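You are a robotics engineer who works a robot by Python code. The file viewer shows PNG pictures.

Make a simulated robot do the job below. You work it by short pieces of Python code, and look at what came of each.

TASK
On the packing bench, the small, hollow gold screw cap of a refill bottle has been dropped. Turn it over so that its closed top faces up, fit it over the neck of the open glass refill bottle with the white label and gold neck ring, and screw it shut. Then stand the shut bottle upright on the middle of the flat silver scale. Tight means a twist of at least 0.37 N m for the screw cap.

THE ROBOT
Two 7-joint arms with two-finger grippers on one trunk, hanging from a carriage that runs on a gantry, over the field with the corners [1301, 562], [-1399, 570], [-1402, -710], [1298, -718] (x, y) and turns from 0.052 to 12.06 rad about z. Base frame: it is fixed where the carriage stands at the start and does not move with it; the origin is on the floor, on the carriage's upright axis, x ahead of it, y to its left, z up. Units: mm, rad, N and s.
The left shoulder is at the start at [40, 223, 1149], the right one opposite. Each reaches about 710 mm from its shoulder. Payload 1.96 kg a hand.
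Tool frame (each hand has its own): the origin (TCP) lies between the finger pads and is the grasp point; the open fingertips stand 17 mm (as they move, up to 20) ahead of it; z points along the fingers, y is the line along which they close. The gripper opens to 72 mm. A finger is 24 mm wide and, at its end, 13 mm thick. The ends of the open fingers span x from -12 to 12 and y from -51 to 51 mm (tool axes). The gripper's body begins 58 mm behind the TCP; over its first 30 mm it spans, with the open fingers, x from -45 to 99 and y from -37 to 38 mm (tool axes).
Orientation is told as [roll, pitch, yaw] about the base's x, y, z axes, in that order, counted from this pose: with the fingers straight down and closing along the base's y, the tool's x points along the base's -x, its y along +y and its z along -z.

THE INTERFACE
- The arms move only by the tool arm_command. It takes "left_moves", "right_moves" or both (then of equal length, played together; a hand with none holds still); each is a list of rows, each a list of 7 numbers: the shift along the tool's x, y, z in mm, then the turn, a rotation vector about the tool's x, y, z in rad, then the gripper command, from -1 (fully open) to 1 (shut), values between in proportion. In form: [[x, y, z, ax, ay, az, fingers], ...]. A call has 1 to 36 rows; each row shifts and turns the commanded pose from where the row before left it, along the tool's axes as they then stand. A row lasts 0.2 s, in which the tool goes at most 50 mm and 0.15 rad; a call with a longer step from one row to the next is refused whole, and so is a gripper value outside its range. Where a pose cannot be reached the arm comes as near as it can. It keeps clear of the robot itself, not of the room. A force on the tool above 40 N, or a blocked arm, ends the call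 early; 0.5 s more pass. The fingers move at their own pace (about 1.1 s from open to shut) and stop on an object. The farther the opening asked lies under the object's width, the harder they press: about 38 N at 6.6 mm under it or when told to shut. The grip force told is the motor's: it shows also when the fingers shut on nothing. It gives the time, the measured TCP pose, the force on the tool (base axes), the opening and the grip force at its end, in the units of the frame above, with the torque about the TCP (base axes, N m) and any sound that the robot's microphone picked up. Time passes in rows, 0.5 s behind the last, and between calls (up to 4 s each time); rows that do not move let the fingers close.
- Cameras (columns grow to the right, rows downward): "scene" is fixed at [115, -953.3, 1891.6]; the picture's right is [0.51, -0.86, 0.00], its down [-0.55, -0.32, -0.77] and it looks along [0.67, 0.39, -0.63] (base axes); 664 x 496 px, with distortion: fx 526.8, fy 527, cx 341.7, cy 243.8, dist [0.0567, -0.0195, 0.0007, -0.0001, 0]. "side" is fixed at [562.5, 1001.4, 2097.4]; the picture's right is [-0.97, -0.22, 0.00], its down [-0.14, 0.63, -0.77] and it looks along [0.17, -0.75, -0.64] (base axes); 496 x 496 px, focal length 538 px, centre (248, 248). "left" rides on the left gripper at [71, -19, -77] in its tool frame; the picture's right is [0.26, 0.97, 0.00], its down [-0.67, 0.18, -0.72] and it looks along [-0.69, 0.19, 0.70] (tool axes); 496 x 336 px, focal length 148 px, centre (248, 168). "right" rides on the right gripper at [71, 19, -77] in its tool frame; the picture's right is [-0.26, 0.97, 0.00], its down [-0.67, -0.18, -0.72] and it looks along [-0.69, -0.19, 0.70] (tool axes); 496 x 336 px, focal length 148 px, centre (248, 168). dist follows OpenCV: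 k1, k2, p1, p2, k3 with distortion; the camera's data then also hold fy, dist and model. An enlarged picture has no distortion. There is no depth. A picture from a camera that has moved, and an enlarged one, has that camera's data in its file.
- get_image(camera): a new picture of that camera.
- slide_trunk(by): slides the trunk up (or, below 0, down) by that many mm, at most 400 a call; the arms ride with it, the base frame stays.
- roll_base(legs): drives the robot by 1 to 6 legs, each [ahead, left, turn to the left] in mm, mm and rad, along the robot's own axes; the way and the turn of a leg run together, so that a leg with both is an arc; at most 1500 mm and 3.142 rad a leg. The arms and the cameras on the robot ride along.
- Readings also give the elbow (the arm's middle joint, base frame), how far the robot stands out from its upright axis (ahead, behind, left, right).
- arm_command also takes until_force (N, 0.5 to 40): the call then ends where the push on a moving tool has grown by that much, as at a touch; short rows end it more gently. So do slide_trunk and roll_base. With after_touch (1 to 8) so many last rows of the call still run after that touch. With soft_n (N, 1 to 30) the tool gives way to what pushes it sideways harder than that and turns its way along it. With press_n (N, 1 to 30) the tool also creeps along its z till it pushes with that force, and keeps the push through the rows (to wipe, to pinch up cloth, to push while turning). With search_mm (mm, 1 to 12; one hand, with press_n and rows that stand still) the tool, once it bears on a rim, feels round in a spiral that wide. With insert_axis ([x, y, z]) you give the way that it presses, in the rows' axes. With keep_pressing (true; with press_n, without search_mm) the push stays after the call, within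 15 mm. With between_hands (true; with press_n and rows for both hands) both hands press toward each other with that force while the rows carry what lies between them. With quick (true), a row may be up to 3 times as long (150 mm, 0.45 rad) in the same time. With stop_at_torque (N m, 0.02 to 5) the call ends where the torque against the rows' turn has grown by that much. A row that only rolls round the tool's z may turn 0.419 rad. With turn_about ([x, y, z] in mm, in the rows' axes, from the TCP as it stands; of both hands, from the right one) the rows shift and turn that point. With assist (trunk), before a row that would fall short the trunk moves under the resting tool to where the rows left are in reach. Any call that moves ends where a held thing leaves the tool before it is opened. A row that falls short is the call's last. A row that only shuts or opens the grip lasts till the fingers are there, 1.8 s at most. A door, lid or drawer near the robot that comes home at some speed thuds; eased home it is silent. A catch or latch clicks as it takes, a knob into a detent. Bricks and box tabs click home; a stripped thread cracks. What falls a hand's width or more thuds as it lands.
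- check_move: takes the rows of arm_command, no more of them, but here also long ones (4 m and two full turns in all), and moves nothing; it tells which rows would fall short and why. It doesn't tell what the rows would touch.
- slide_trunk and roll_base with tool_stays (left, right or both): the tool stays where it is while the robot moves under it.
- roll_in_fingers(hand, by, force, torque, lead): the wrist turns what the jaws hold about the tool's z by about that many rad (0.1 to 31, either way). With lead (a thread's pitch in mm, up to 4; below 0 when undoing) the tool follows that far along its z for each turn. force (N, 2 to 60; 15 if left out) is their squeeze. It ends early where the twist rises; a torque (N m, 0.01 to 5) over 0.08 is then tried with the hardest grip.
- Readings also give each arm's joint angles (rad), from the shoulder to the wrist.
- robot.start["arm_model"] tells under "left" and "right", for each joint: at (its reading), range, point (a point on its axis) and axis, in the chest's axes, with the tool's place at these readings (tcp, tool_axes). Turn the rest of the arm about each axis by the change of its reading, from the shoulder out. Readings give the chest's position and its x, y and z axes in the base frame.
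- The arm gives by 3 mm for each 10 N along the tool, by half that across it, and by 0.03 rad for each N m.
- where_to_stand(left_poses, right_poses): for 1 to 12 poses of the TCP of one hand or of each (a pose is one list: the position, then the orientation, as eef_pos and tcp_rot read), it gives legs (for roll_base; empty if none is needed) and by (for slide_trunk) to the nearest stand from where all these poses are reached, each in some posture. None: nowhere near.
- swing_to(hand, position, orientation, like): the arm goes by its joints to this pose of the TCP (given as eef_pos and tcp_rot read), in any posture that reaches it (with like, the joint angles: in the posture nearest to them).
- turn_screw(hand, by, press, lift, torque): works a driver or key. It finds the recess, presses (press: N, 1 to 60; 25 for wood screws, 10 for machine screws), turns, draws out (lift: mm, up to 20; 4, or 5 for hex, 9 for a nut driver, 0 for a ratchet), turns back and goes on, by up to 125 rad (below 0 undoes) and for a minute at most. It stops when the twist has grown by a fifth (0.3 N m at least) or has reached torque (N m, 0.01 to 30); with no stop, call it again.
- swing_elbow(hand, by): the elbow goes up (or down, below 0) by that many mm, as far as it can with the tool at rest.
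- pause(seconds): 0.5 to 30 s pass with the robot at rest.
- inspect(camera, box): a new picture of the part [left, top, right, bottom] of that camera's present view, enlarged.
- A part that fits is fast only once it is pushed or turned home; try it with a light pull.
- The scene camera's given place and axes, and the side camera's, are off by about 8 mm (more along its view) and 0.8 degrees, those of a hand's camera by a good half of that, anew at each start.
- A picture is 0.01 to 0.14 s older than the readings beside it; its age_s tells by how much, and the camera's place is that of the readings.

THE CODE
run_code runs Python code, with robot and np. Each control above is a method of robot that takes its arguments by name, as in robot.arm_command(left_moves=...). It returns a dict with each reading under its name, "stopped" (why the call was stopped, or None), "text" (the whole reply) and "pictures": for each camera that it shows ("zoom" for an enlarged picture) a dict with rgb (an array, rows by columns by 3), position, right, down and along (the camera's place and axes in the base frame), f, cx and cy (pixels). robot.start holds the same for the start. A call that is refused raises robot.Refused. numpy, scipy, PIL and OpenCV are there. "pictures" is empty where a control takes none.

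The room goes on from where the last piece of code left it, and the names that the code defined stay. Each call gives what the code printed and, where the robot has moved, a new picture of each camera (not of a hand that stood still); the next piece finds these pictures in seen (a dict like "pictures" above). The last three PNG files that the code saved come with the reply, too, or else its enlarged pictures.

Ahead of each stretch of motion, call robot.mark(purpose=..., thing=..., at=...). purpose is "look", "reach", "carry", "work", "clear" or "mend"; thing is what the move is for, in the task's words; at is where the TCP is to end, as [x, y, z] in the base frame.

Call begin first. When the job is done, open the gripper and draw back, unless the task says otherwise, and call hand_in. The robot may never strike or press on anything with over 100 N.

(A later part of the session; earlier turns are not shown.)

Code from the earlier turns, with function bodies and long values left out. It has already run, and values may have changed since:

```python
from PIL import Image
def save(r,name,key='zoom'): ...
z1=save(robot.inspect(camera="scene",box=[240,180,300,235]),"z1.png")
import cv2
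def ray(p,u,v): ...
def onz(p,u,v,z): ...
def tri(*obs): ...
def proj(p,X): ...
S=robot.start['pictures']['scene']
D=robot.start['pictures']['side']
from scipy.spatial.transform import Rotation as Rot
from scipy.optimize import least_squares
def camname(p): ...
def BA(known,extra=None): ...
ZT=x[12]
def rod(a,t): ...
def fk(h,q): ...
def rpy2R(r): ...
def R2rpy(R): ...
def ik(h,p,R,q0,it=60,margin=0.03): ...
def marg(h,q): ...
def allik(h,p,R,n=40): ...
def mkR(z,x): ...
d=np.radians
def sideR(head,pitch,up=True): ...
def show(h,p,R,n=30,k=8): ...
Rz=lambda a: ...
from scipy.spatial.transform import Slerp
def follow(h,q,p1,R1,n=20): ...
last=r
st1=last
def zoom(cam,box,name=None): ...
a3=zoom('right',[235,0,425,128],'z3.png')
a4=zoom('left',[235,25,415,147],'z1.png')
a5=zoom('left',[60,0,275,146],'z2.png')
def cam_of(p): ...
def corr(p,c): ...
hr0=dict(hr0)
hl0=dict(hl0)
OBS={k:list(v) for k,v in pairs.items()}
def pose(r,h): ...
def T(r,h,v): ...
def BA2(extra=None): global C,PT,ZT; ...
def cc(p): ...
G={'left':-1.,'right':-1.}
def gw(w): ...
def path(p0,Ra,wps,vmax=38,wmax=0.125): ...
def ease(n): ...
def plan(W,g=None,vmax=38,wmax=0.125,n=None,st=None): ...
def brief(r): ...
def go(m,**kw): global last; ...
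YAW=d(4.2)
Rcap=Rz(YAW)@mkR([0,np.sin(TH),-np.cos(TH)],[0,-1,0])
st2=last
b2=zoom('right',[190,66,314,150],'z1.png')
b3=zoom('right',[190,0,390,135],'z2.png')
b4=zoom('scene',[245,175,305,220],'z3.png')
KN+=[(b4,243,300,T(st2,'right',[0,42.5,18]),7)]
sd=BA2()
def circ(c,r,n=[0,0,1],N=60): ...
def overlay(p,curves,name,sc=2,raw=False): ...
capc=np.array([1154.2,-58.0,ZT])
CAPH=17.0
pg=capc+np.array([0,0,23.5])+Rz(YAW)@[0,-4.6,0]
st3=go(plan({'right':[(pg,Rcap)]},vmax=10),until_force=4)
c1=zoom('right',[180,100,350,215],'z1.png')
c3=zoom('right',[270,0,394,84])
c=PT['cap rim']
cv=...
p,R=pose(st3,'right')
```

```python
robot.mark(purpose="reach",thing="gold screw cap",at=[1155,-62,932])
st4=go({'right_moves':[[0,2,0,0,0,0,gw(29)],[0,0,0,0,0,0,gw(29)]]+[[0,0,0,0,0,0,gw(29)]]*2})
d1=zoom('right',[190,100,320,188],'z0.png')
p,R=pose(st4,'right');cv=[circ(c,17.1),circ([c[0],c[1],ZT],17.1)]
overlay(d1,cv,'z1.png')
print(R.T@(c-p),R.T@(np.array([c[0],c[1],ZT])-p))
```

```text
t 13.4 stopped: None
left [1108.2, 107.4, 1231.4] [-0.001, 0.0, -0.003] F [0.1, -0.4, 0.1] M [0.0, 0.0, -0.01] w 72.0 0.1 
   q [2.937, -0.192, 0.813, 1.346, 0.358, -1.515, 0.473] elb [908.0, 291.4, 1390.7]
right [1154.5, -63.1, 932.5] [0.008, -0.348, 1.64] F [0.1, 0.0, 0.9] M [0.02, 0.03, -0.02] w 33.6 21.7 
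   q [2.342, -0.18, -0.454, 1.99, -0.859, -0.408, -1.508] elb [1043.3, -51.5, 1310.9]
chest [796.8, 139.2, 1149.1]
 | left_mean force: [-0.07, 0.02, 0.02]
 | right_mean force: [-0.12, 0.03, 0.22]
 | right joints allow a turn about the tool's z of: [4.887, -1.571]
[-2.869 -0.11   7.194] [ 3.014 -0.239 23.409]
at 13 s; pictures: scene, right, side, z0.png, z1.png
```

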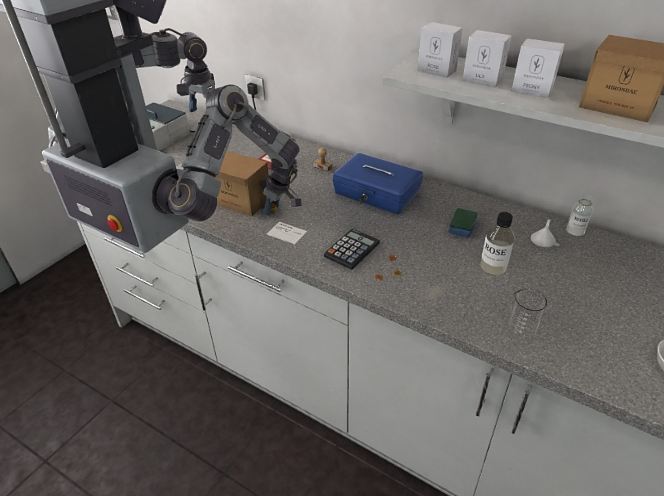

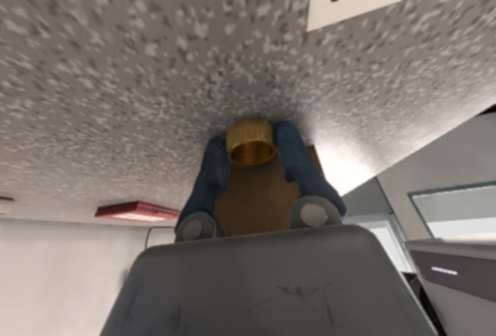

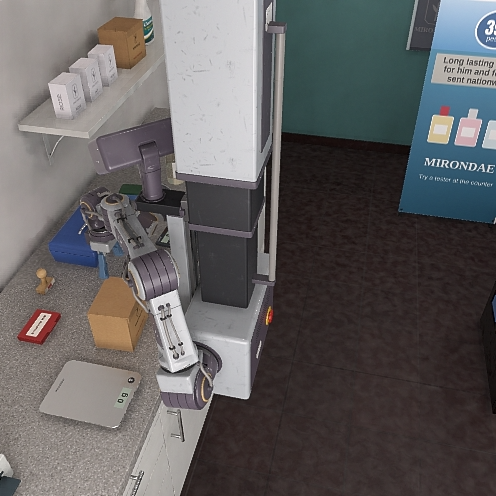

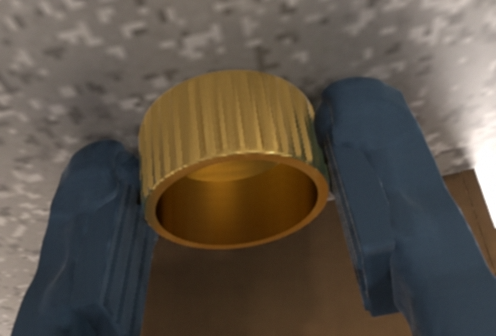

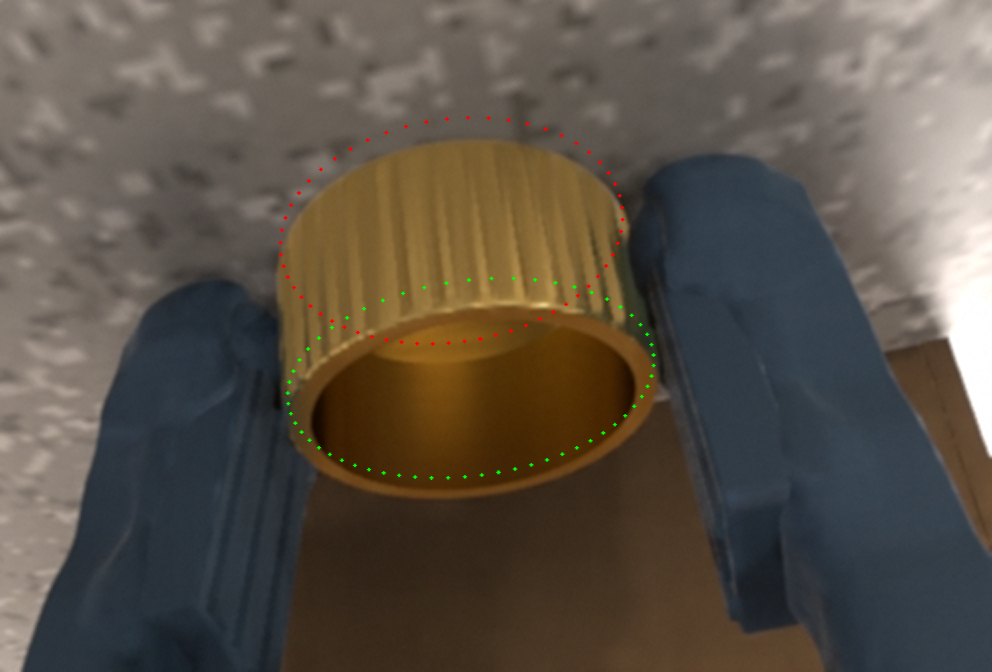

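```python
def intool(p,st,h):
    P,R=pose(st,h);q=dict(p)
    q['position']=R.T@(np.array(p['position'])-P)
    for k in('right','down','along'): q[k]=R.T@np.array(p[k])
    return q
def circ_res(q,pts,c,n,r):
    U=np.array([proj(q,X) for X in circ(c,r,n,181)]);out=[]
    for pt in pts:
        pt=np.array(pt,float);i=np.argmin(((U[:-1]+U[1:])/2-pt)**2@[1,1]);t=U[i+1]-U[i];t/=np.linalg.norm(t)
        out.append((pt-U[i])@[t[1],-t[0]])
    return out
outer=np.array([(290,430),(320,472),(380,493),(440,498),(520,488),(590,458),(640,420),(657,380),(640,338),(590,312),(520,301),(440,309),(370,333),(315,374)])/2
inner=np.array([(311,420),(340,466),(430,487),(520,478),(600,440),(636,385),(600,332),(510,314),(420,325),(345,365)])/2
top=np.array([(290,245),(330,192),(390,157),(470,141),(540,150),(595,180),(625,220)])/2
q=intool(cc(d1),st4,'right')
def f(x):
    n=np.array([np.sin(x[3]),x[4],np.cos(x[3])]);n/=np.linalg.norm(n)
    return circ_res(q,outer,x[:3],n,17.1)+circ_res(q,inner,x[:3],n,x[5])+circ_res(q,top,x[:3]+x[6]*n,n,17.0)
s=least_squares(f,[-2.9,0,7,0.35,0,15,17]);print(s.x,np.degrees(s.x[3]),np.abs(s.fun).max())
rimA=s.x[:3];nA=np.array([np.sin(s.x[3]),0,np.cos(s.x[3])])
chest=np.array(last['chest position'])
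qR=np.array(last['right_joint angles']);qL=np.array(last['left_joint angles'])
def best(h,p,R,q0,w=0.25):
    # best posture on the self-motion reached from q0
    q,ok=follow(h,q0,p,R,10)
    if not ok: return None
    sc=lambda q:min(marg(h,q),.5)-w*np.linalg.norm(q-q0)*0.5
    b=q
    for sg in(1,-1):
        qq=q.copy();prev=None
        for _ in range(14):
            P,_,pts,ax=fk(h,qq);J=np.vstack([np.cross(ax,P-pts).T/200,ax.T]);v=np.linalg.svd(J)[2][-1]
            v=v*sg if prev is None else v*np.sign(v@prev)
            prev=v;qq,ok=ik(h,p,R,qq+0.15*v,it=8)
            if not ok:break
            if sc(qq)>sc(b):b=qq
    return b
Rp=pose(st4,'right')[1]
for pos in ([380,-70,30],[360,-20,30]):
 for az in (75,90,105):
  for el in (-25,-10,5):
    n=np.array([np.cos(d(az))*np.cos(d(el)),np.sin(d(az))*np.cos(d(el)),np.sin(d(el))])
    RA=Rz(d(az-90))@rod(np.array([1.,0,0]),d(90+el))@Rz(-YAW)@Rcap
    qa=best('right',np.array(pos)-23*n,RA,qR);RB=mkR(-n,RA[:,1]);qb=best('left',np.array(pos,float),RB,qL)
    print(pos,az,el,None if qa is None else (qa.round(2),round(marg('right',qa),2),fk('right',qa)[2][3].round()),None if qb is None else (qb.round(2),round(marg('left',qb),2),fk('left',qb)[2][3].round()))
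```

```text
[-4.019 -0.013  5.429  0.349 -0.027 15.246 16.869] 19.99487055483775 2.030554223828965
[380, -70, 30] 75 -25 (array([ 2.61,  1.01,  0.48,  2.17, -0.41, -0.38, -1.26]), np.float64(0.34), array([ 138., -437.,  116.])) (array([ 1.52,  0.41,  1.31,  1.55, -0.8 , -0.64,  0.3 ]), np.float64(0.66), array([289., 303., -20.]))
[380, -70, 30] 75 -10 (array([ 2.47,  0.81,  0.21,  2.16, -1.03, -0.26, -1.33]), np.float64(0.36), array([ 176., -407.,  127.])) (array([ 1.73,  0.47,  1.23,  1.6 , -0.6 , -0.66,  0.31]), np.float64(0.86), array([283., 317.,  29.]))
[380, -70, 30] 75 5 (array([ 2.02,  0.95,  0.59,  2.13, -1.08, -0.29, -1.52]), np.float64(0.39), array([ 198., -426.,   50.])) (array([ 1.93,  0.47,  1.16,  1.61, -0.41, -0.71,  0.34]), np.float64(0.87), array([272., 318.,  76.]))
[380, -70, 30] 90 -25 (array([ 2.46,  0.83,  0.44,  1.91, -0.77, -0.69, -1.12]), np.float64(0.51), array([ 176., -407.,  128.])) (array([ 1.65,  0.47,  1.13,  1.78, -0.86, -0.26,  0.11]), np.float64(0.61), array([284., 319.,   8.]))
[380, -70, 30] 90 -10 (array([ 2.2 ,  0.89,  0.56,  1.91, -0.96, -0.62, -1.18]), np.float64(0.51), array([ 196., -416.,   84.])) (array([ 1.93,  0.5 ,  0.98,  1.84, -0.71, -0.24,  0.25]), np.float64(0.68), array([270., 328.,  70.]))
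[380, -70, 30] 90 5 (array([ 1.71,  0.98,  1.02,  1.9 , -0.94, -0.64, -1.31]), np.float64(0.53), array([ 206., -425.,    9.])) (array([ 2.14,  0.5 ,  0.95,  1.84, -0.48, -0.31,  0.38]), np.float64(0.67), array([251., 328., 115.]))
[380, -70, 30] 105 -25 (array([ 2.15,  0.77,  0.73,  1.61, -0.93, -1.01, -0.95]), np.float64(0.53), array([ 219., -391.,   92.])) (array([ 1.73,  0.47,  1.02,  1.95, -0.94,  0.1 , -0.09]), np.float64(0.53), array([283., 319.,  24.]))
[380, -70, 30] 105 -10 (array([ 1.84,  0.85,  0.99,  1.63, -0.96, -0.97, -0.99]), np.float64(0.5), array([ 227., -402.,   37.])) (array([ 2.16,  0.39,  0.71,  2.02, -0.88,  0.21,  0.22]), np.float64(0.49), array([258., 306., 120.]))
[380, -70, 30] 105 5 (array([ 1.43,  0.86,  1.41,  1.65, -0.9 , -0.98, -1.08]), np.float64(0.56), array([ 228., -403.,  -31.])) (array([ 2.44,  0.33,  0.62,  2.03, -0.68,  0.13,  0.52]), np.float64(0.49), array([220., 293., 177.]))
[360, -20, 30] 75 -25 (array([ 2.71,  0.63,  0.26,  2.25, -0.79, -0.13, -1.17]), np.float64(0.26), array([ 155., -370.,  184.])) (array([ 1.58,  0.6 ,  1.23,  1.74, -0.85, -0.65,  0.29]), np.float64(0.61), array([269., 349.,  -8.]))
[360, -20, 30] 75 -10 (array([ 2.45,  0.61,  0.23,  2.26, -1.13, -0.04, -1.4 ]), np.float64(0.26), array([ 199., -366.,  151.])) (array([ 1.84,  0.63,  1.06,  1.77, -0.73, -0.67,  0.33]), np.float64(0.74), array([260., 357.,  48.]))
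[360, -20, 30] 75 5 (array([ 2.02,  0.76,  0.57,  2.21, -1.16, -0.1 , -1.64]), np.float64(0.3), array([ 229., -392.,   65.])) (array([ 2.06,  0.63,  0.99,  1.78, -0.52, -0.73,  0.35]), np.float64(0.73), array([246., 357.,  91.]))
[360, -20, 30] 90 -25 (array([ 2.47,  0.72,  0.48,  2.02, -0.75, -0.5 , -1.15]), np.float64(0.49), array([ 186., -385.,  145.])) (array([ 1.71,  0.66,  1.05,  1.96, -0.88, -0.31,  0.08]), np.float64(0.55), array([260., 364.,  17.]))
[360, -20, 30] 90 -10 (array([ 2.23,  0.76,  0.55,  2.02, -0.96, -0.43, -1.27]), np.float64(0.49), array([ 212., -392.,  103.])) (array([ 2.  ,  0.69,  0.9 ,  2.01, -0.71, -0.3 ,  0.21]), np.float64(0.51), array([242., 372.,  74.]))
[360, -20, 30] 90 5 (array([ 1.76,  0.86,  0.97,  2.01, -0.92, -0.47, -1.43]), np.float64(0.51), array([ 227., -406.,   19.])) (array([ 2.22,  0.69,  0.87,  2.01, -0.47, -0.36,  0.32]), np.float64(0.5), array([222., 372., 116.]))
[360, -20, 30] 105 -25 (array([ 2.25,  0.64,  0.63,  1.73, -0.93, -0.81, -1.01]), np.float64(0.53), array([ 224., -366.,  119.])) (array([ 1.84,  0.62,  0.86,  2.13, -1.03,  0.05, -0.12]), np.float64(0.38), array([261., 358.,  42.]))
[360, -20, 30] 105 -10 (array([ 1.96,  0.73,  0.85,  1.75, -0.97, -0.78, -1.09]), np.float64(0.5), array([ 239., -381.,   62.])) (array([ 2.31,  0.46,  0.46,  2.18, -1.06,  0.15,  0.17]), np.float64(0.33), array([233., 328., 143.]))
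[360, -20, 30] 105 5 (array([ 1.56,  0.78,  1.23,  1.76, -0.9 , -0.8 , -1.2 ]), np.float64(0.56), array([ 244., -387.,  -12.])) (array([ 2.59,  0.39,  0.37,  2.18, -0.86,  0.08,  0.46]), np.float64(0.33), array([190., 312., 196.]))
at 13 s; pictures: none, as the robot has not moved
```

```python
def boxpts(x,y,z,n=3): return np.array([[a,b,c] for a in np.linspace(*x,n) for b in np.linspace(*y,n) for c in np.linspace(*z,n)])
def gpts(h,w=72):
    s=1 if h=='right' else -1;o=w/2
    L=[boxpts((-12,12),(o,o+15),(-20,20)),boxpts((-12,12),(-o-15,-o),(-20,20)),boxpts((-12,12),(-max(o+12,36),max(o+12,36)),(-58,-25)),
       boxpts((-26,26),(-38,38),(-88,-58)),boxpts((-50,-26),(-22,22),(-115,-65)),boxpts((62,102),(s*2,s*40),(-108,-64)),boxpts((30,62),(s*3,s*22),(-105,-88))]
    L+=[np.array(circ([0,0,z],39,N=12)) for z in(-90,-115,-140)]
    L+=[np.array(circ([0,0,z],r,N=12)) for z,r in((-155,55),(-173,62),(-195,55),(-215,20))]
    return np.vstack(L)
def dbox(P,lo,hi): return np.linalg.norm(np.maximum(np.maximum(np.array(lo)-P,P-np.array(hi)),0),axis=1).min()
def dcyl(P,c,r,top): return np.hypot(np.maximum(np.linalg.norm(P[:,:2]-c,axis=1)-r,0),np.maximum(P[:,2]-top,0)).min()
OB={'carton':lambda P:dbox(P,[1086,-22,900],[1209,133,1048]),'table':lambda P:dbox(P,[965,-1372,800],[1600,815,ZT]),
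 'wall':lambda P:dbox(P,[1582,-3000,0],[1700,3000,3000]),'shelf':lambda P:dbox(P,[1357,-1300,1305],[1600,-328,1470]),
 'rose':lambda P:dcyl(P,[1257,-746],36,1088),'beaker':lambda P:dcyl(P,[1083,-878],42,1006),
 'funnel':lambda P:min(dcyl(P,[1445,-830],39,922),dcyl(P,[1445,-830],25,937),dcyl(P,[1445,-830],14,955),dcyl(P,[1445,-830],6,986)),
 'cash':lambda P:dbox(P,[1300,-400,900],[1510,-120,1015]),'bowl':lambda P:dcyl(P,[1135,-1204],60,960),'printer':lambda P:dbox(P,[1150,470,900],[1450,720,1030])}
def poses_of(m,h,st=None):
    p,R=pose(st or last,h);out=[]
    n=len(list(m.values())[0])
    for row in m.get(h+'_moves',[[0]*7]*n):
        p=p+R@np.array(row[:3]);R=R@Rot.from_rotvec(row[3:6]).as_matrix();out.append((p,R))
    return out
from scipy.spatial.distance import cdist
def clear(m,w={'left':72,'right':72},st=None):
    Ps={h:[gpts(h,w[h])@R.T+p for p,R in poses_of(m,h,st)] for h in('left','right')}
    for h in Ps:
        for k,f in OB.items():
            v=[round(f(P)) for P in Ps[h]]
            if min(v)<60: print(h,k,v)
    print('hands',[round(cdist(a,b).min()) for a,b in zip(Ps['left'],Ps['right'])])
el=-12;n=np.array([0,np.cos(d(el)),np.sin(d(el))])
RA=rod(np.array([1.,0,0]),d(90+el))@Rz(-YAW)@Rcap
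topA=rimA+CAPH*nA
Htop=np.array([1177,65,1215.]);pA=Htop-RA@topA
RB=mkR(-n,RA[:,1]);pB=Htop-RB@[0,0,3.]
sl=lambda Ra,Rb,s:Slerp([0,1],Rot.from_matrix([Ra,Rb]))(s).as_matrix()
p0,Rp=pose(last,'right');pl,Rl=pose(last,'left')
m=plan({'right':[(p0+[0,-16,60],Rp),(np.array([1162,-85,1110.]),sl(Rp,RA,.22)),(np.array([1171,-30,1195.]),sl(Rp,RA,.62)),(pA,RA)],
        'left':[(np.array([1145,150,1215.]),sl(Rl,RB,.6)),(pB+50*n,RB)]},g={'left':gw(54)})
print(len(m['left_moves']),pA,pB);clear(m,{'left':72,'right':34});print(robot.check_move(**m)['text'])
```

```text
17 [1176.987   43.555 1213.798] [1177.      67.934 1214.376]
right carton [19, 26, 37, 39, 41, 60, 78, 89, 101, 114, 125, 117, 97, 78, 63, 58, 53]
right table [11, 35, 67, 103, 138, 169, 193, 205, 212, 215, 215, 211, 208, 204, 199, 192, 188]
hands [159, 160, 165, 179, 178, 180, 187, 183, 167, 151, 136, 122, 105, 87, 66, 48, 41]
every row is in reach
at 13 s; pictures: scene, side
```

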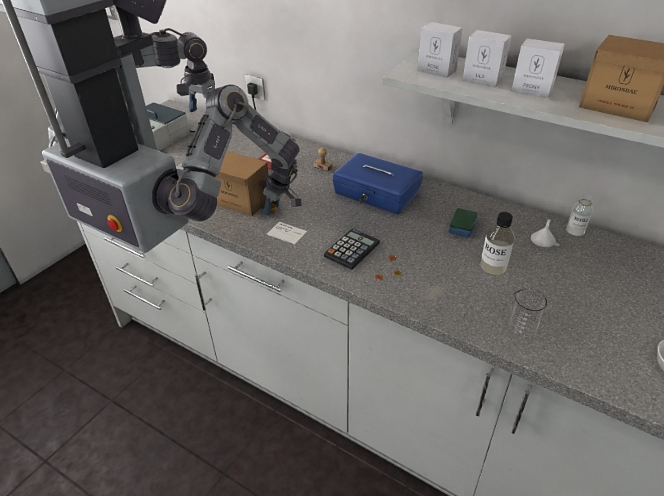

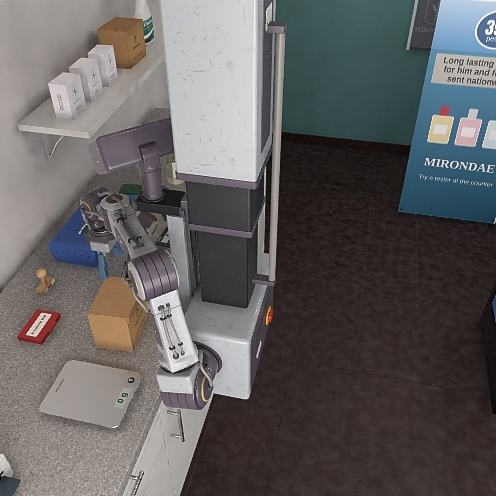

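```python
robot.mark(purpose="carry",thing="gold screw cap, turning it over into the other hand",at=[float(v) for v in pA])
st5=go(m)
print(pA,R2rpy(RA),pB+50*n,R2rpy(RB))
e1=zoom('left',[170,70,330,178],'z1.png')
e2=zoom('right',[160,50,350,179],'z2.png')
u,v=proj(cc(S),Htop);e3=zoom('scene',[u-50,v-38,u+50,v+37],'z3.png')
```

```text
t 17.3 stopped: None
left [1176.6, 118.4, 1204.0] [-1.777, 0.003, -0.004] F [-1.1, 0.4, -0.3] M [-0.05, -0.02, 0.02] w 53.9 0.1 
   q [1.916, 0.719, 1.093, 1.92, -0.602, -0.356, 0.258] elb [1040.0, 512.6, 1208.3]
right [1174.9, 43.8, 1212.6] [-3.126, -1.432, -1.588] F [1.0, -0.5, -0.1] M [-0.02, 0.04, -0.01] w 33.6 21.9 
   q [2.416, 0.73, 0.309, 1.873, -1.187, -0.539, -1.002] elb [990.7, -250.9, 1278.0]
chest [798.7, 137.9, 1147.1]
 | left joints allow a turn about the tool's z of: [3.491, -2.967]
 | right joints allow a turn about the tool's z of: [4.189, -1.92]
[1176.987   43.555 1213.798] [-3.142 -1.431 -1.571] [1177.     116.842 1203.981] [-1.78  0.    0.  ]
at 17 s; pictures: scene, right, left, side, z1.png, z2.png, z3.png
```

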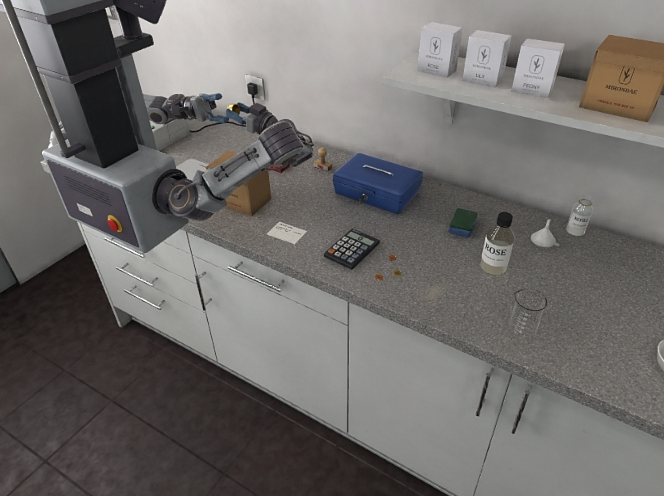

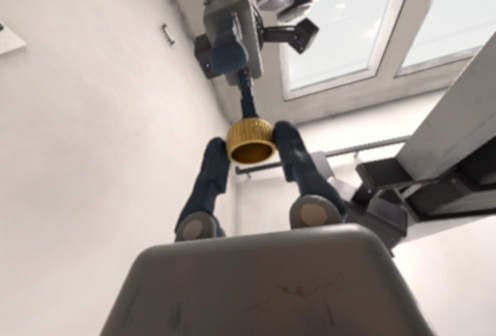

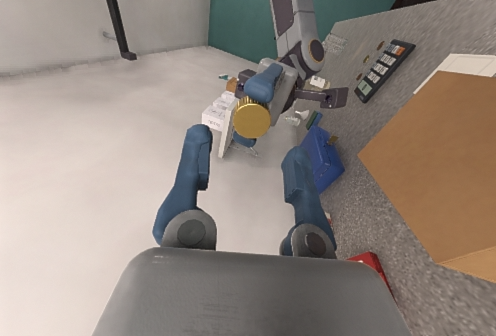

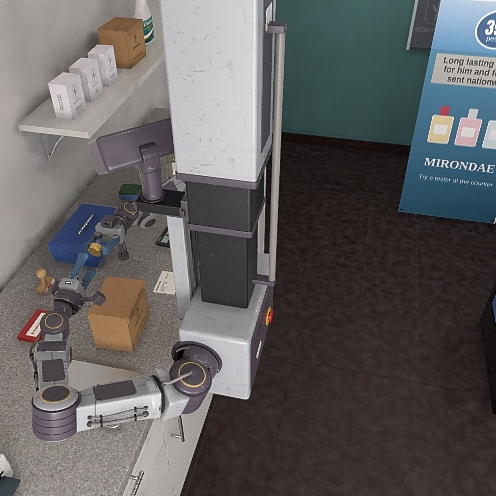

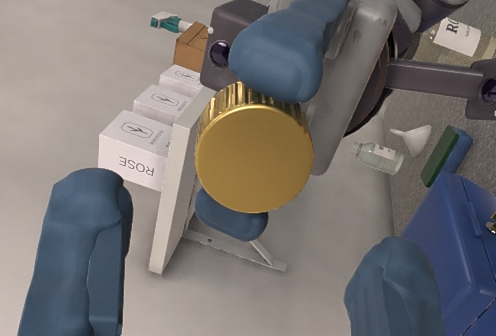

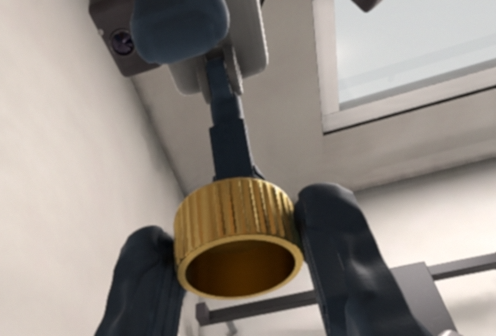

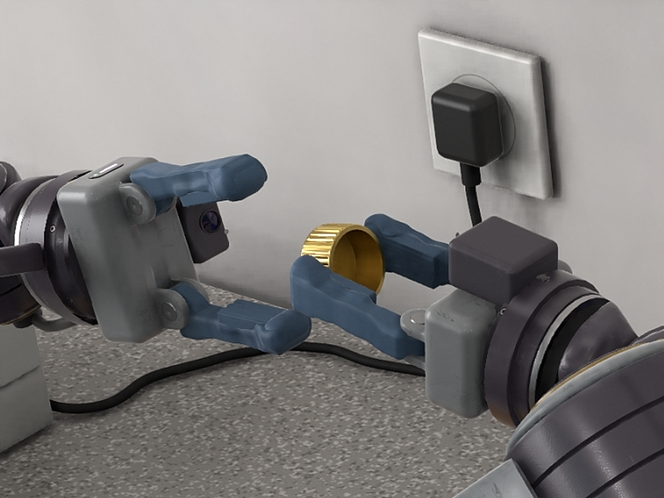

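```python
u,v=proj(cc(D),Htop);e4=zoom('side',[u-40,v-35,u+40,v+45])
pa,Ra=pose(st5,'right');pb,Rb=pose(st5,'left')
ct=pa+Ra@topA;cr=pa+Ra@rimA;nn=Ra@nA
print('cap top in B',Rb.T@(ct-pb),'axis',Rb.T@nn)
def fingers(st,h,w): return [T(st,h,[x,y,z]) for y in (-w/2,w/2) for x in(-7,0,7) for z in np.arange(-15,21,5)]
cv=[circ(cr,17.1,nn),circ(ct,17.1,nn),fingers(st5,'left',54),fingers(st5,'right',34)]
overlay(e1,cv,'z1.png');overlay(e4,cv,'z2.png');overlay(e2,cv,'z3.png')
```

```text
cap top in B [ 1.468  1.312 54.036] axis [ 0.001  0.004 -1.   ]
at 17 s; pictures: z1.png, z2.png, z3.png
```

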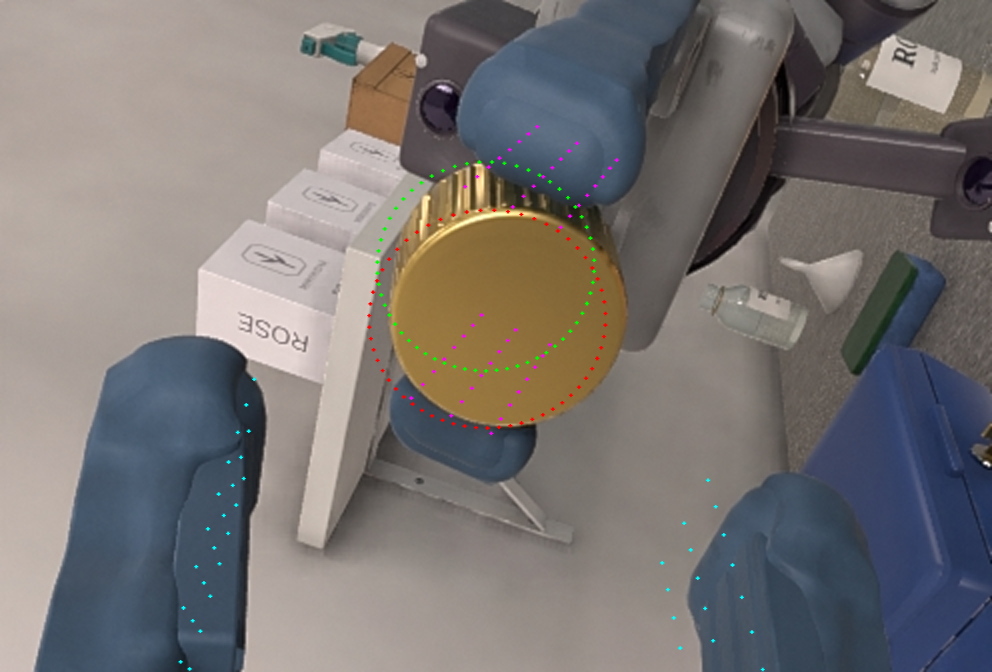

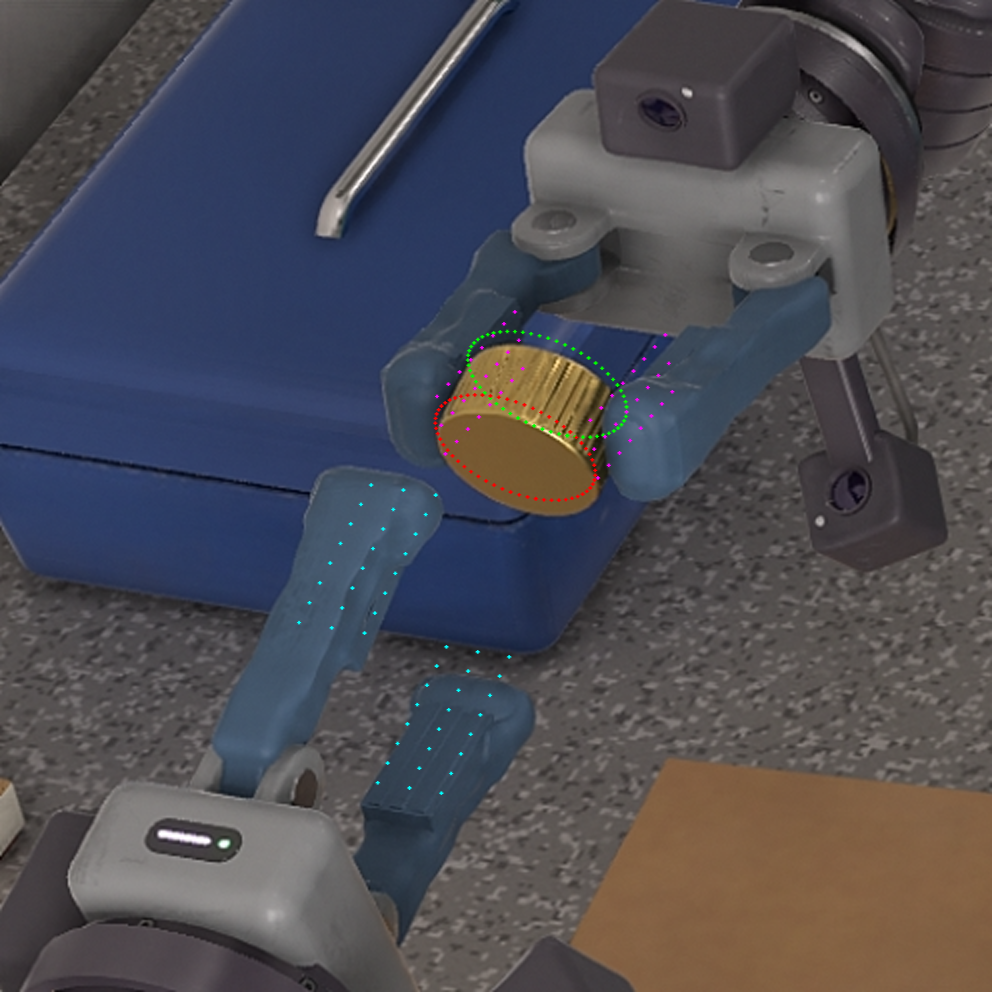

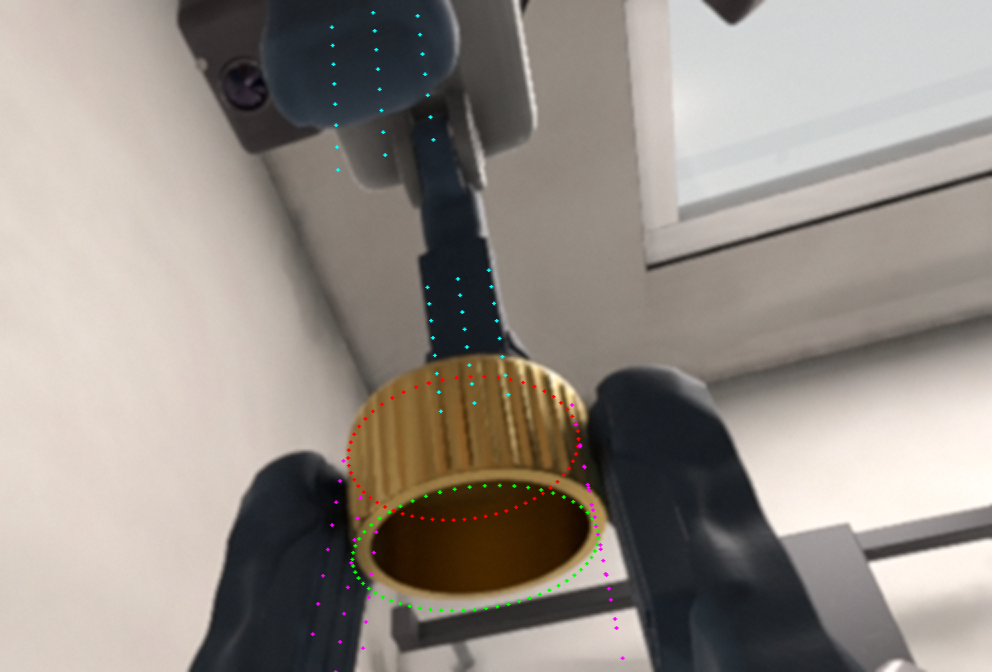

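```python
np.set_printoptions(precision=4,suppress=True)
for nm,p,st,h in [('hr0',hr0,robot.start,'right'),('a3',a3,st1,'right'),('b2',b2,st2,'right'),('c1',c1,st3,'right'),('c3',c3,st3,'right'),('d1',d1,st4,'right'),('e2',e2,st5,'right'),('hl0',hl0,robot.start,'left'),('a4',a4,st1,'left'),('e1',e1,st5,'left')]:
    q=intool(p,st,h);print(nm,q['position'],q['right'],q['along'])
r=robot.inspect(camera='right',box=[160,50,350,179]);print(r['text']);print(r.keys())
print(r['pictures']['zoom']['position'],e2['position'],seen['right']['position'] if 'right' in seen else None)
r=robot.get_image(camera='left');print(r['text']);print(r['pictures']['left']['position'],e1['position'])
```

```text
hr0 [ 70.5771  19.6459 -77.0689] [-0.261   0.9654 -0.0014] [-0.692  -0.1861  0.6975]
a3 [ 71.3367  19.9099 -76.4486] [-0.2624  0.965  -0.0018] [-0.6913 -0.1866  0.698 ]
b2 [ 70.7112  17.7712 -76.0698] [-0.2616  0.9652 -0.0014] [-0.6894 -0.1859  0.7001]
c1 [ 72.395   19.9993 -77.432 ] [-0.2618  0.9651  0.0005] [-0.6914 -0.1878  0.6975]
c3 [ 72.395   19.9993 -77.432 ] [-0.2618  0.9651  0.0005] [-0.6914 -0.1878  0.6975]
d1 [ 68.9421  18.5564 -76.8819] [-0.2627  0.9649  0.0015] [-0.6899 -0.189   0.6987]
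e2 [ 71.4563  19.8585 -77.2625] [-0.2624  0.965  -0.0017] [-0.69   -0.1864  0.6995]
hl0 [ 70.6332 -20.8705 -76.9589] [0.2619 0.9651 0.0006] [-0.6927  0.1875  0.6964]
a4 [ 70.5391 -20.4897 -77.9795] [ 0.2624  0.965  -0.0009] [-0.6894  0.1881  0.6995]
e1 [ 69.7221 -18.7473 -75.9933] [ 0.2619  0.9651 -0.0003] [-0.6909  0.1877  0.6981]
2.60 times; it has an f, cx and cy of its own
dict_keys(['stopped', 'text', '2.60 times; it has an f, cx and cy of its own', 'pictures'])
[1155.1  -22.8 1131.1] [1155.1  -22.8 1131.1] [1155.1  -22.8 1131.1]
taken
[1107.2  196.9 1207. ] [1107.2  196.9 1207. ]
at 17 s; pictures: 051_zoom.png
```

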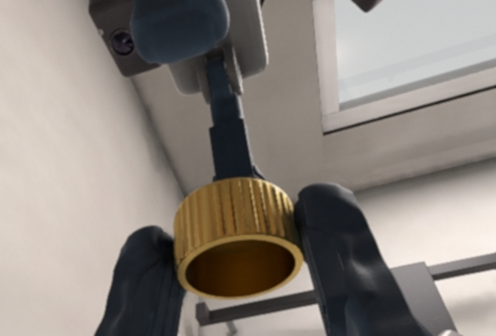

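```python
np.set_printoptions(precision=3,suppress=True)
MNT={}
for h,sg in(('right',1),('left',-1)):
    rt=np.array([-0.2620*sg,0.9651,0]);al=np.array([-0.6908,-0.1875*sg,0.6983]);al/=np.linalg.norm(al);rt-=al*(rt@al);rt/=np.linalg.norm(rt)
    MNT[h]=(np.array([70.8,19.3*sg,-76.9]),np.column_stack([rt,np.cross(al,rt),al]))
def fuse(st,h,pics):
    p=pics[0]
    if 'raw' not in p:
        for q in pics: q['raw']={k:np.array(q[k]) for k in('position','right','down','along')}
    w=p['raw'];A=np.column_stack([w['right'],w['down'],w['along']]);Rc=Rot.from_matrix(A@MNT[h][1].T)
    P,R=pose(st,h);Rm=Rot.concatenate([Rc,Rot.from_matrix(R)]).mean().as_matrix()
    Pm=(P+w['position']-Rm@MNT[h][0])/2
    for q in pics:
        q.setdefault('raw',w);q['position']=Pm+Rm@MNT[h][0];q['right'],q['down'],q['along']=(Rm@MNT[h][1]).T;q['tool']=(Pm,Rm)
    return Pm,Rm
fuse(st1,'right',[a3]);fuse(st1,'left',[a4,a5]);fuse(st2,'right',[b2,b3]);print(fuse(st3,'right',[c1,c3])[0],fuse(st4,'right',[d1])[0])
pa,Ra=fuse(st5,'right',[e2]);pb,Rb=fuse(st5,'left',[e1]);print(pa,pb)
OBS['card bl']+=[(c3,165,130.5,3)]
OBS['cap rim']+=[(c1,214,155,3)]
OBS['box bot fr'][-1]=(b2,428,189,2.5)
sd=BA2()
def tcam(p):
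    q=cc(p);P,R=p['tool'];q['position']=R.T@(q['position']-P)
    for k in('right','down','along'): q[k]=R.T@q[k]
    return q
q=tcam(d1)
s=least_squares(f,[-2.9,0,7,0.35,0,15,17]);print(s.x,np.degrees(s.x[3]),np.abs(s.fun).max())
rimA=s.x[:3]*[1,0,1];nA=np.array([np.sin(s.x[3]),0,np.cos(s.x[3])]);topA=rimA+CAPH*nA
ct=pa+Ra@topA;cr=pa+Ra@rimA;nn=Ra@nA
print('cap top in B',Rb.T@(ct-pb),'axis',Rb.T@nn)
def fingers(P,R,w): return [P+R@[x,y,z] for y in (-w/2,w/2) for x in(-7,0,7) for z in np.arange(-15,21,5)]
cv=[circ(cr,17.1,nn),circ(ct,17.1,nn),fingers(pb,Rb,54),fingers(pa,Ra,34)]
overlay(e1,cv,'z1.png');overlay(e3,cv,'z2.png',1.5);overlay(e2,cv,'z3.png')
```

```text
[1156.821  -62.553  931.998] [1154.851  -62.213  932.788]
[1174.591   43.699 1212.23 ] [1177.14   117.901 1203.813]
scene [ 3.8  7.6 -1.7] [ -0.3 -11.5  -3.5] sd [3.8 3.8 3. ] [2.7 2.4 2.3]
side [ 1.4  3.8 -2.5] [7.9 2.8 1.7] sd [4.2 3.6 3.1] [2.4 2.5 2.4]
left [-0.5 -2.7  7.3] [2.1 4.  5.2] sd [1.7 1.9 2. ] [4.7 4.1 3.7]
right [-0.7  3.5  3.9] [ 0.3 -6.   3.9] sd [1.2 1.6 1.3] [3.6 4.6 3.9]
ZT 909.7937458546088 1.5293714124539186 max 2.105884394770477 rms 0.5646030447432815
[-1.063  1.654  4.306  0.346 -0.029 15.246 16.869] 19.85231815185174 2.030695950536686
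cap top in B [ 2.341  4.533 53.667] axis [ 0.002  0.002 -1.   ]
at 17 s; pictures: z1.png, z2.png, z3.png
```

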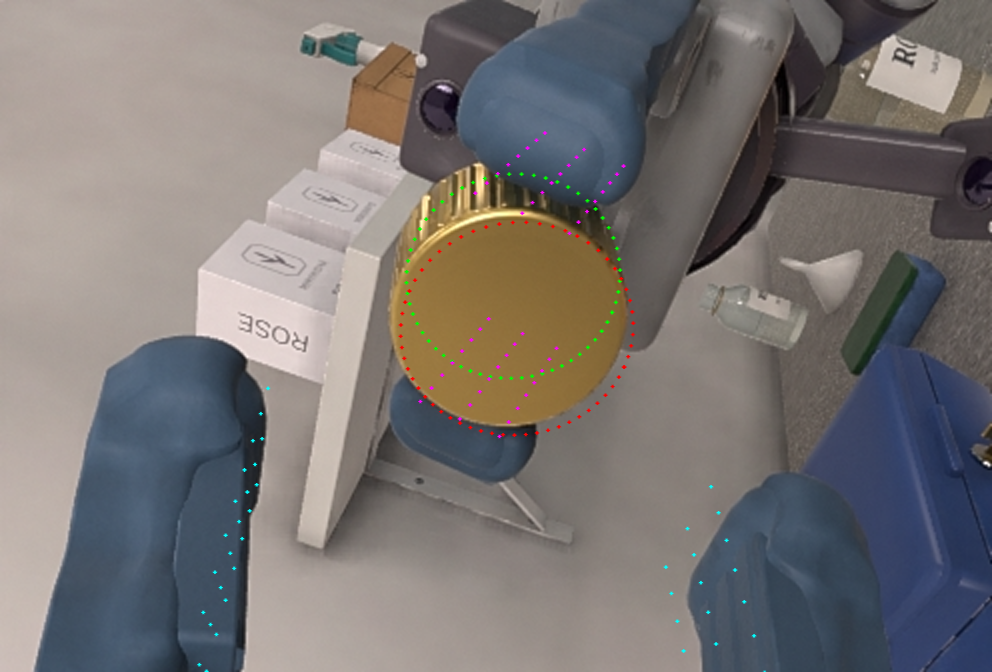

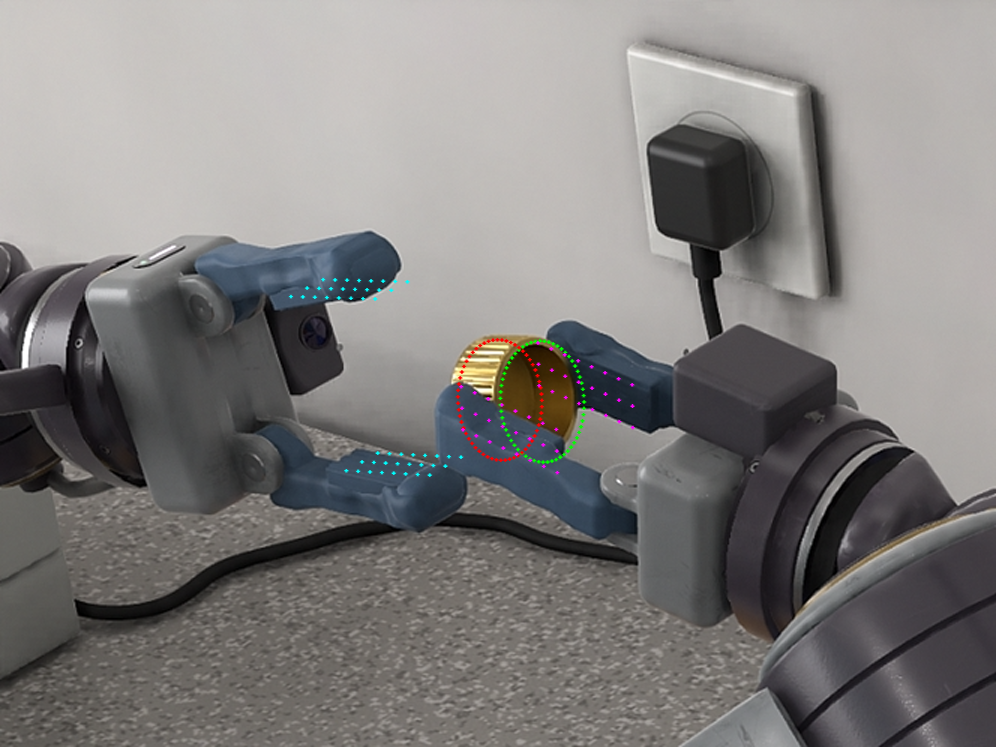

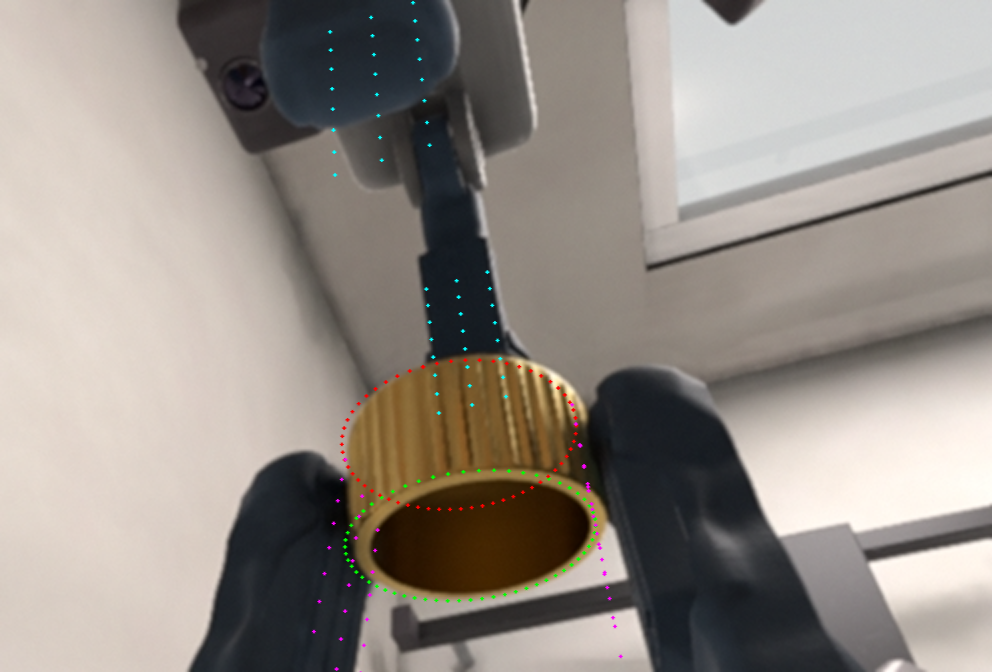

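```python
f1=zoom('scene',[553,192,609,242]);f2=zoom('side',[107,124,143,160])
rg=PT['ring'];print(rg,rg[2]-ZT)
def bottle(b,R=np.eye(3)):
    n=R[:,2]
    return [circ(b+n*z,r,n,40) for z,r in BOT]
BOT=[(0,24.5),(85,24.5),(rg[2]-ZT,17),(119,14.5)]
bb=np.array([rg[0],rg[1],ZT])
overlay(f1,bottle(bb),'z1.png',1.5);overlay(f2,bottle(bb),'z2.png',1.5)
```

```text
[1535.029 -899.937 1013.678] 103.88447962458031
at 17 s; pictures: z1.png, z2.png
```

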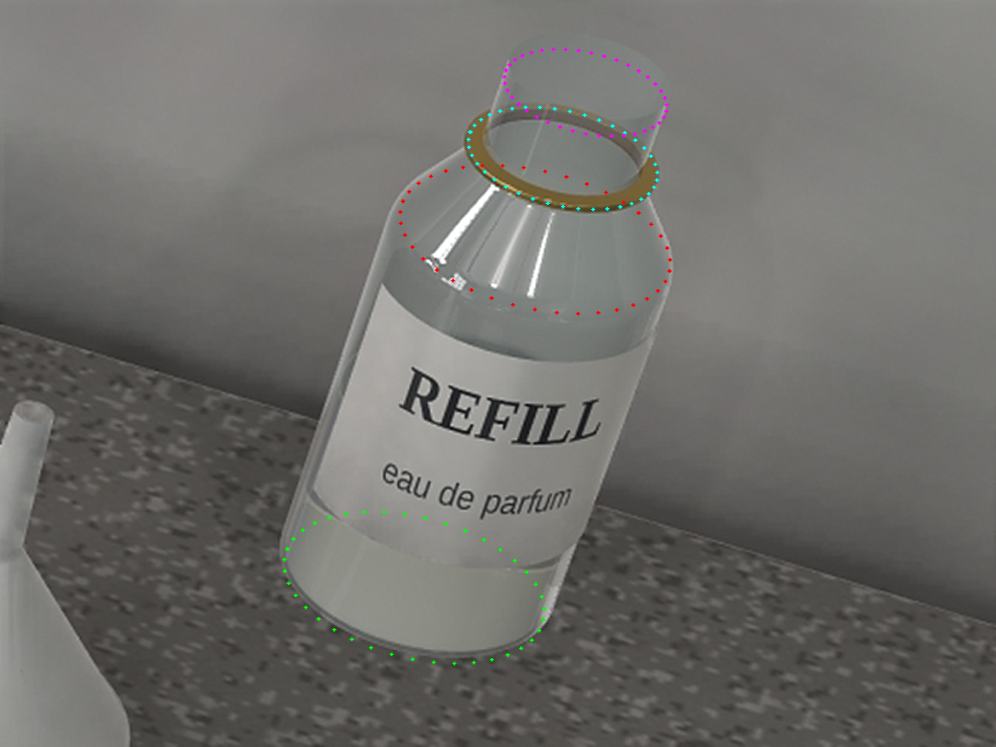

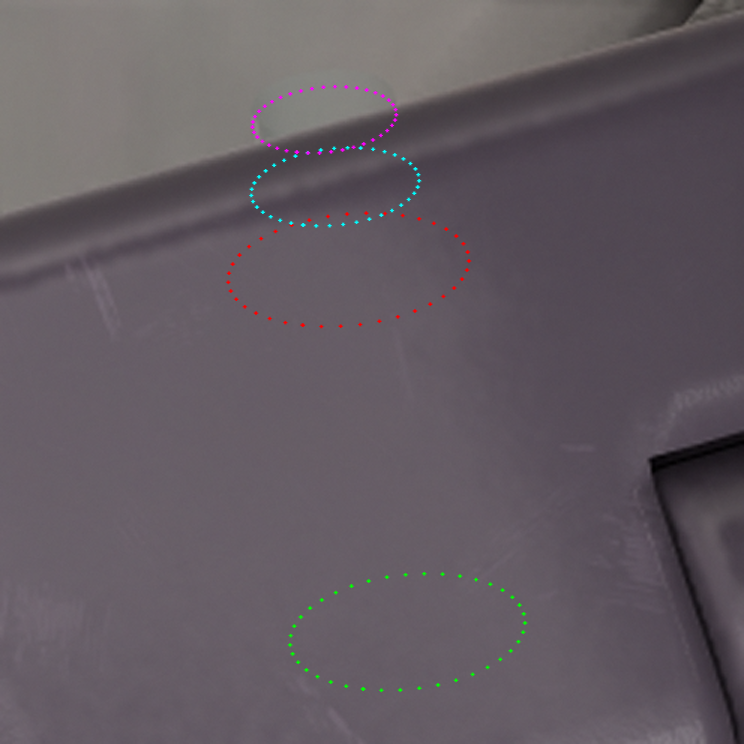

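```python
BOT=[(0,25.3),(83,25.3),(104,17.3),(122,14.5)]
dv=np.array([2.5,3.3,51.7])
robot.mark(purpose="reach",thing="gold screw cap, from its closed side",at=[float(v) for v in pb+Rb@dv])
rows=[[dv[0]*a,dv[1]*a,dv[2]*b,0,0,0,G['left']] for a,b in [(.5,.2),(.5,.3),(0,.27),(0,.16),(0,.07)]]
st6=go({'left_moves':[[float(v) for v in r] for r in rows]})
g1=zoom('left',[170,100,330,208]);g2=zoom('right',[170,90,340,205])
u,v=proj(cc(D),Htop);g4=zoom('side',[u-30,v-28,u+30,v+32])
u,v=proj(cc(S),Htop);g3=zoom('scene',[u-40,v-30,u+40,v+30])
pa,Ra=fuse(st6,'right',[g2]);pb,Rb=fuse(st6,'left',[g1])
ct=pa+Ra@topA;print('cap top in B',Rb.T@(ct-pb),'axis',Rb.T@Ra@nA)
cv=[circ(pb+Rb@[0,0,18.5],17.1,Rb[:,2]),circ(pb+Rb@[0,0,1.5],17.1,Rb[:,2]),fingers(pb,Rb,54)]
overlay(g1,cv,'z1.png');overlay(g4,[],'z2.png',1.5);overlay(g2,[],'z3.png')
```

```text
t 18.7 stopped: None
left [1175.4, 66.8, 1211.4] [-1.777, 0.003, -0.004] F [0.3, 0.3, 0.0] M [0.01, 0.01, 0.02] w 53.9 0.0 
   q [1.908, 0.55, 1.14, 1.852, -0.588, -0.241, 0.274] elb [1060.2, 474.0, 1210.5]
right [1175.1, 43.7, 1212.5] [-3.126, -1.432, -1.586] F [-0.1, 0.4, 0.4] M [-0.02, 0.01, -0.01] w 33.6 22.2 
   q [2.414, 0.73, 0.309, 1.873, -1.187, -0.539, -1.002] elb [990.7, -250.9, 1278.0]
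chest [798.8, 137.9, 1147.1]
 | left joints allow a turn about the tool's z of: [3.491, -2.967]
cap top in B [1.126 1.356 2.592] axis [ 0.002  0.002 -1.   ]
at 19 s; pictures: scene, left, side, z1.png, z2.png, z3.png
```

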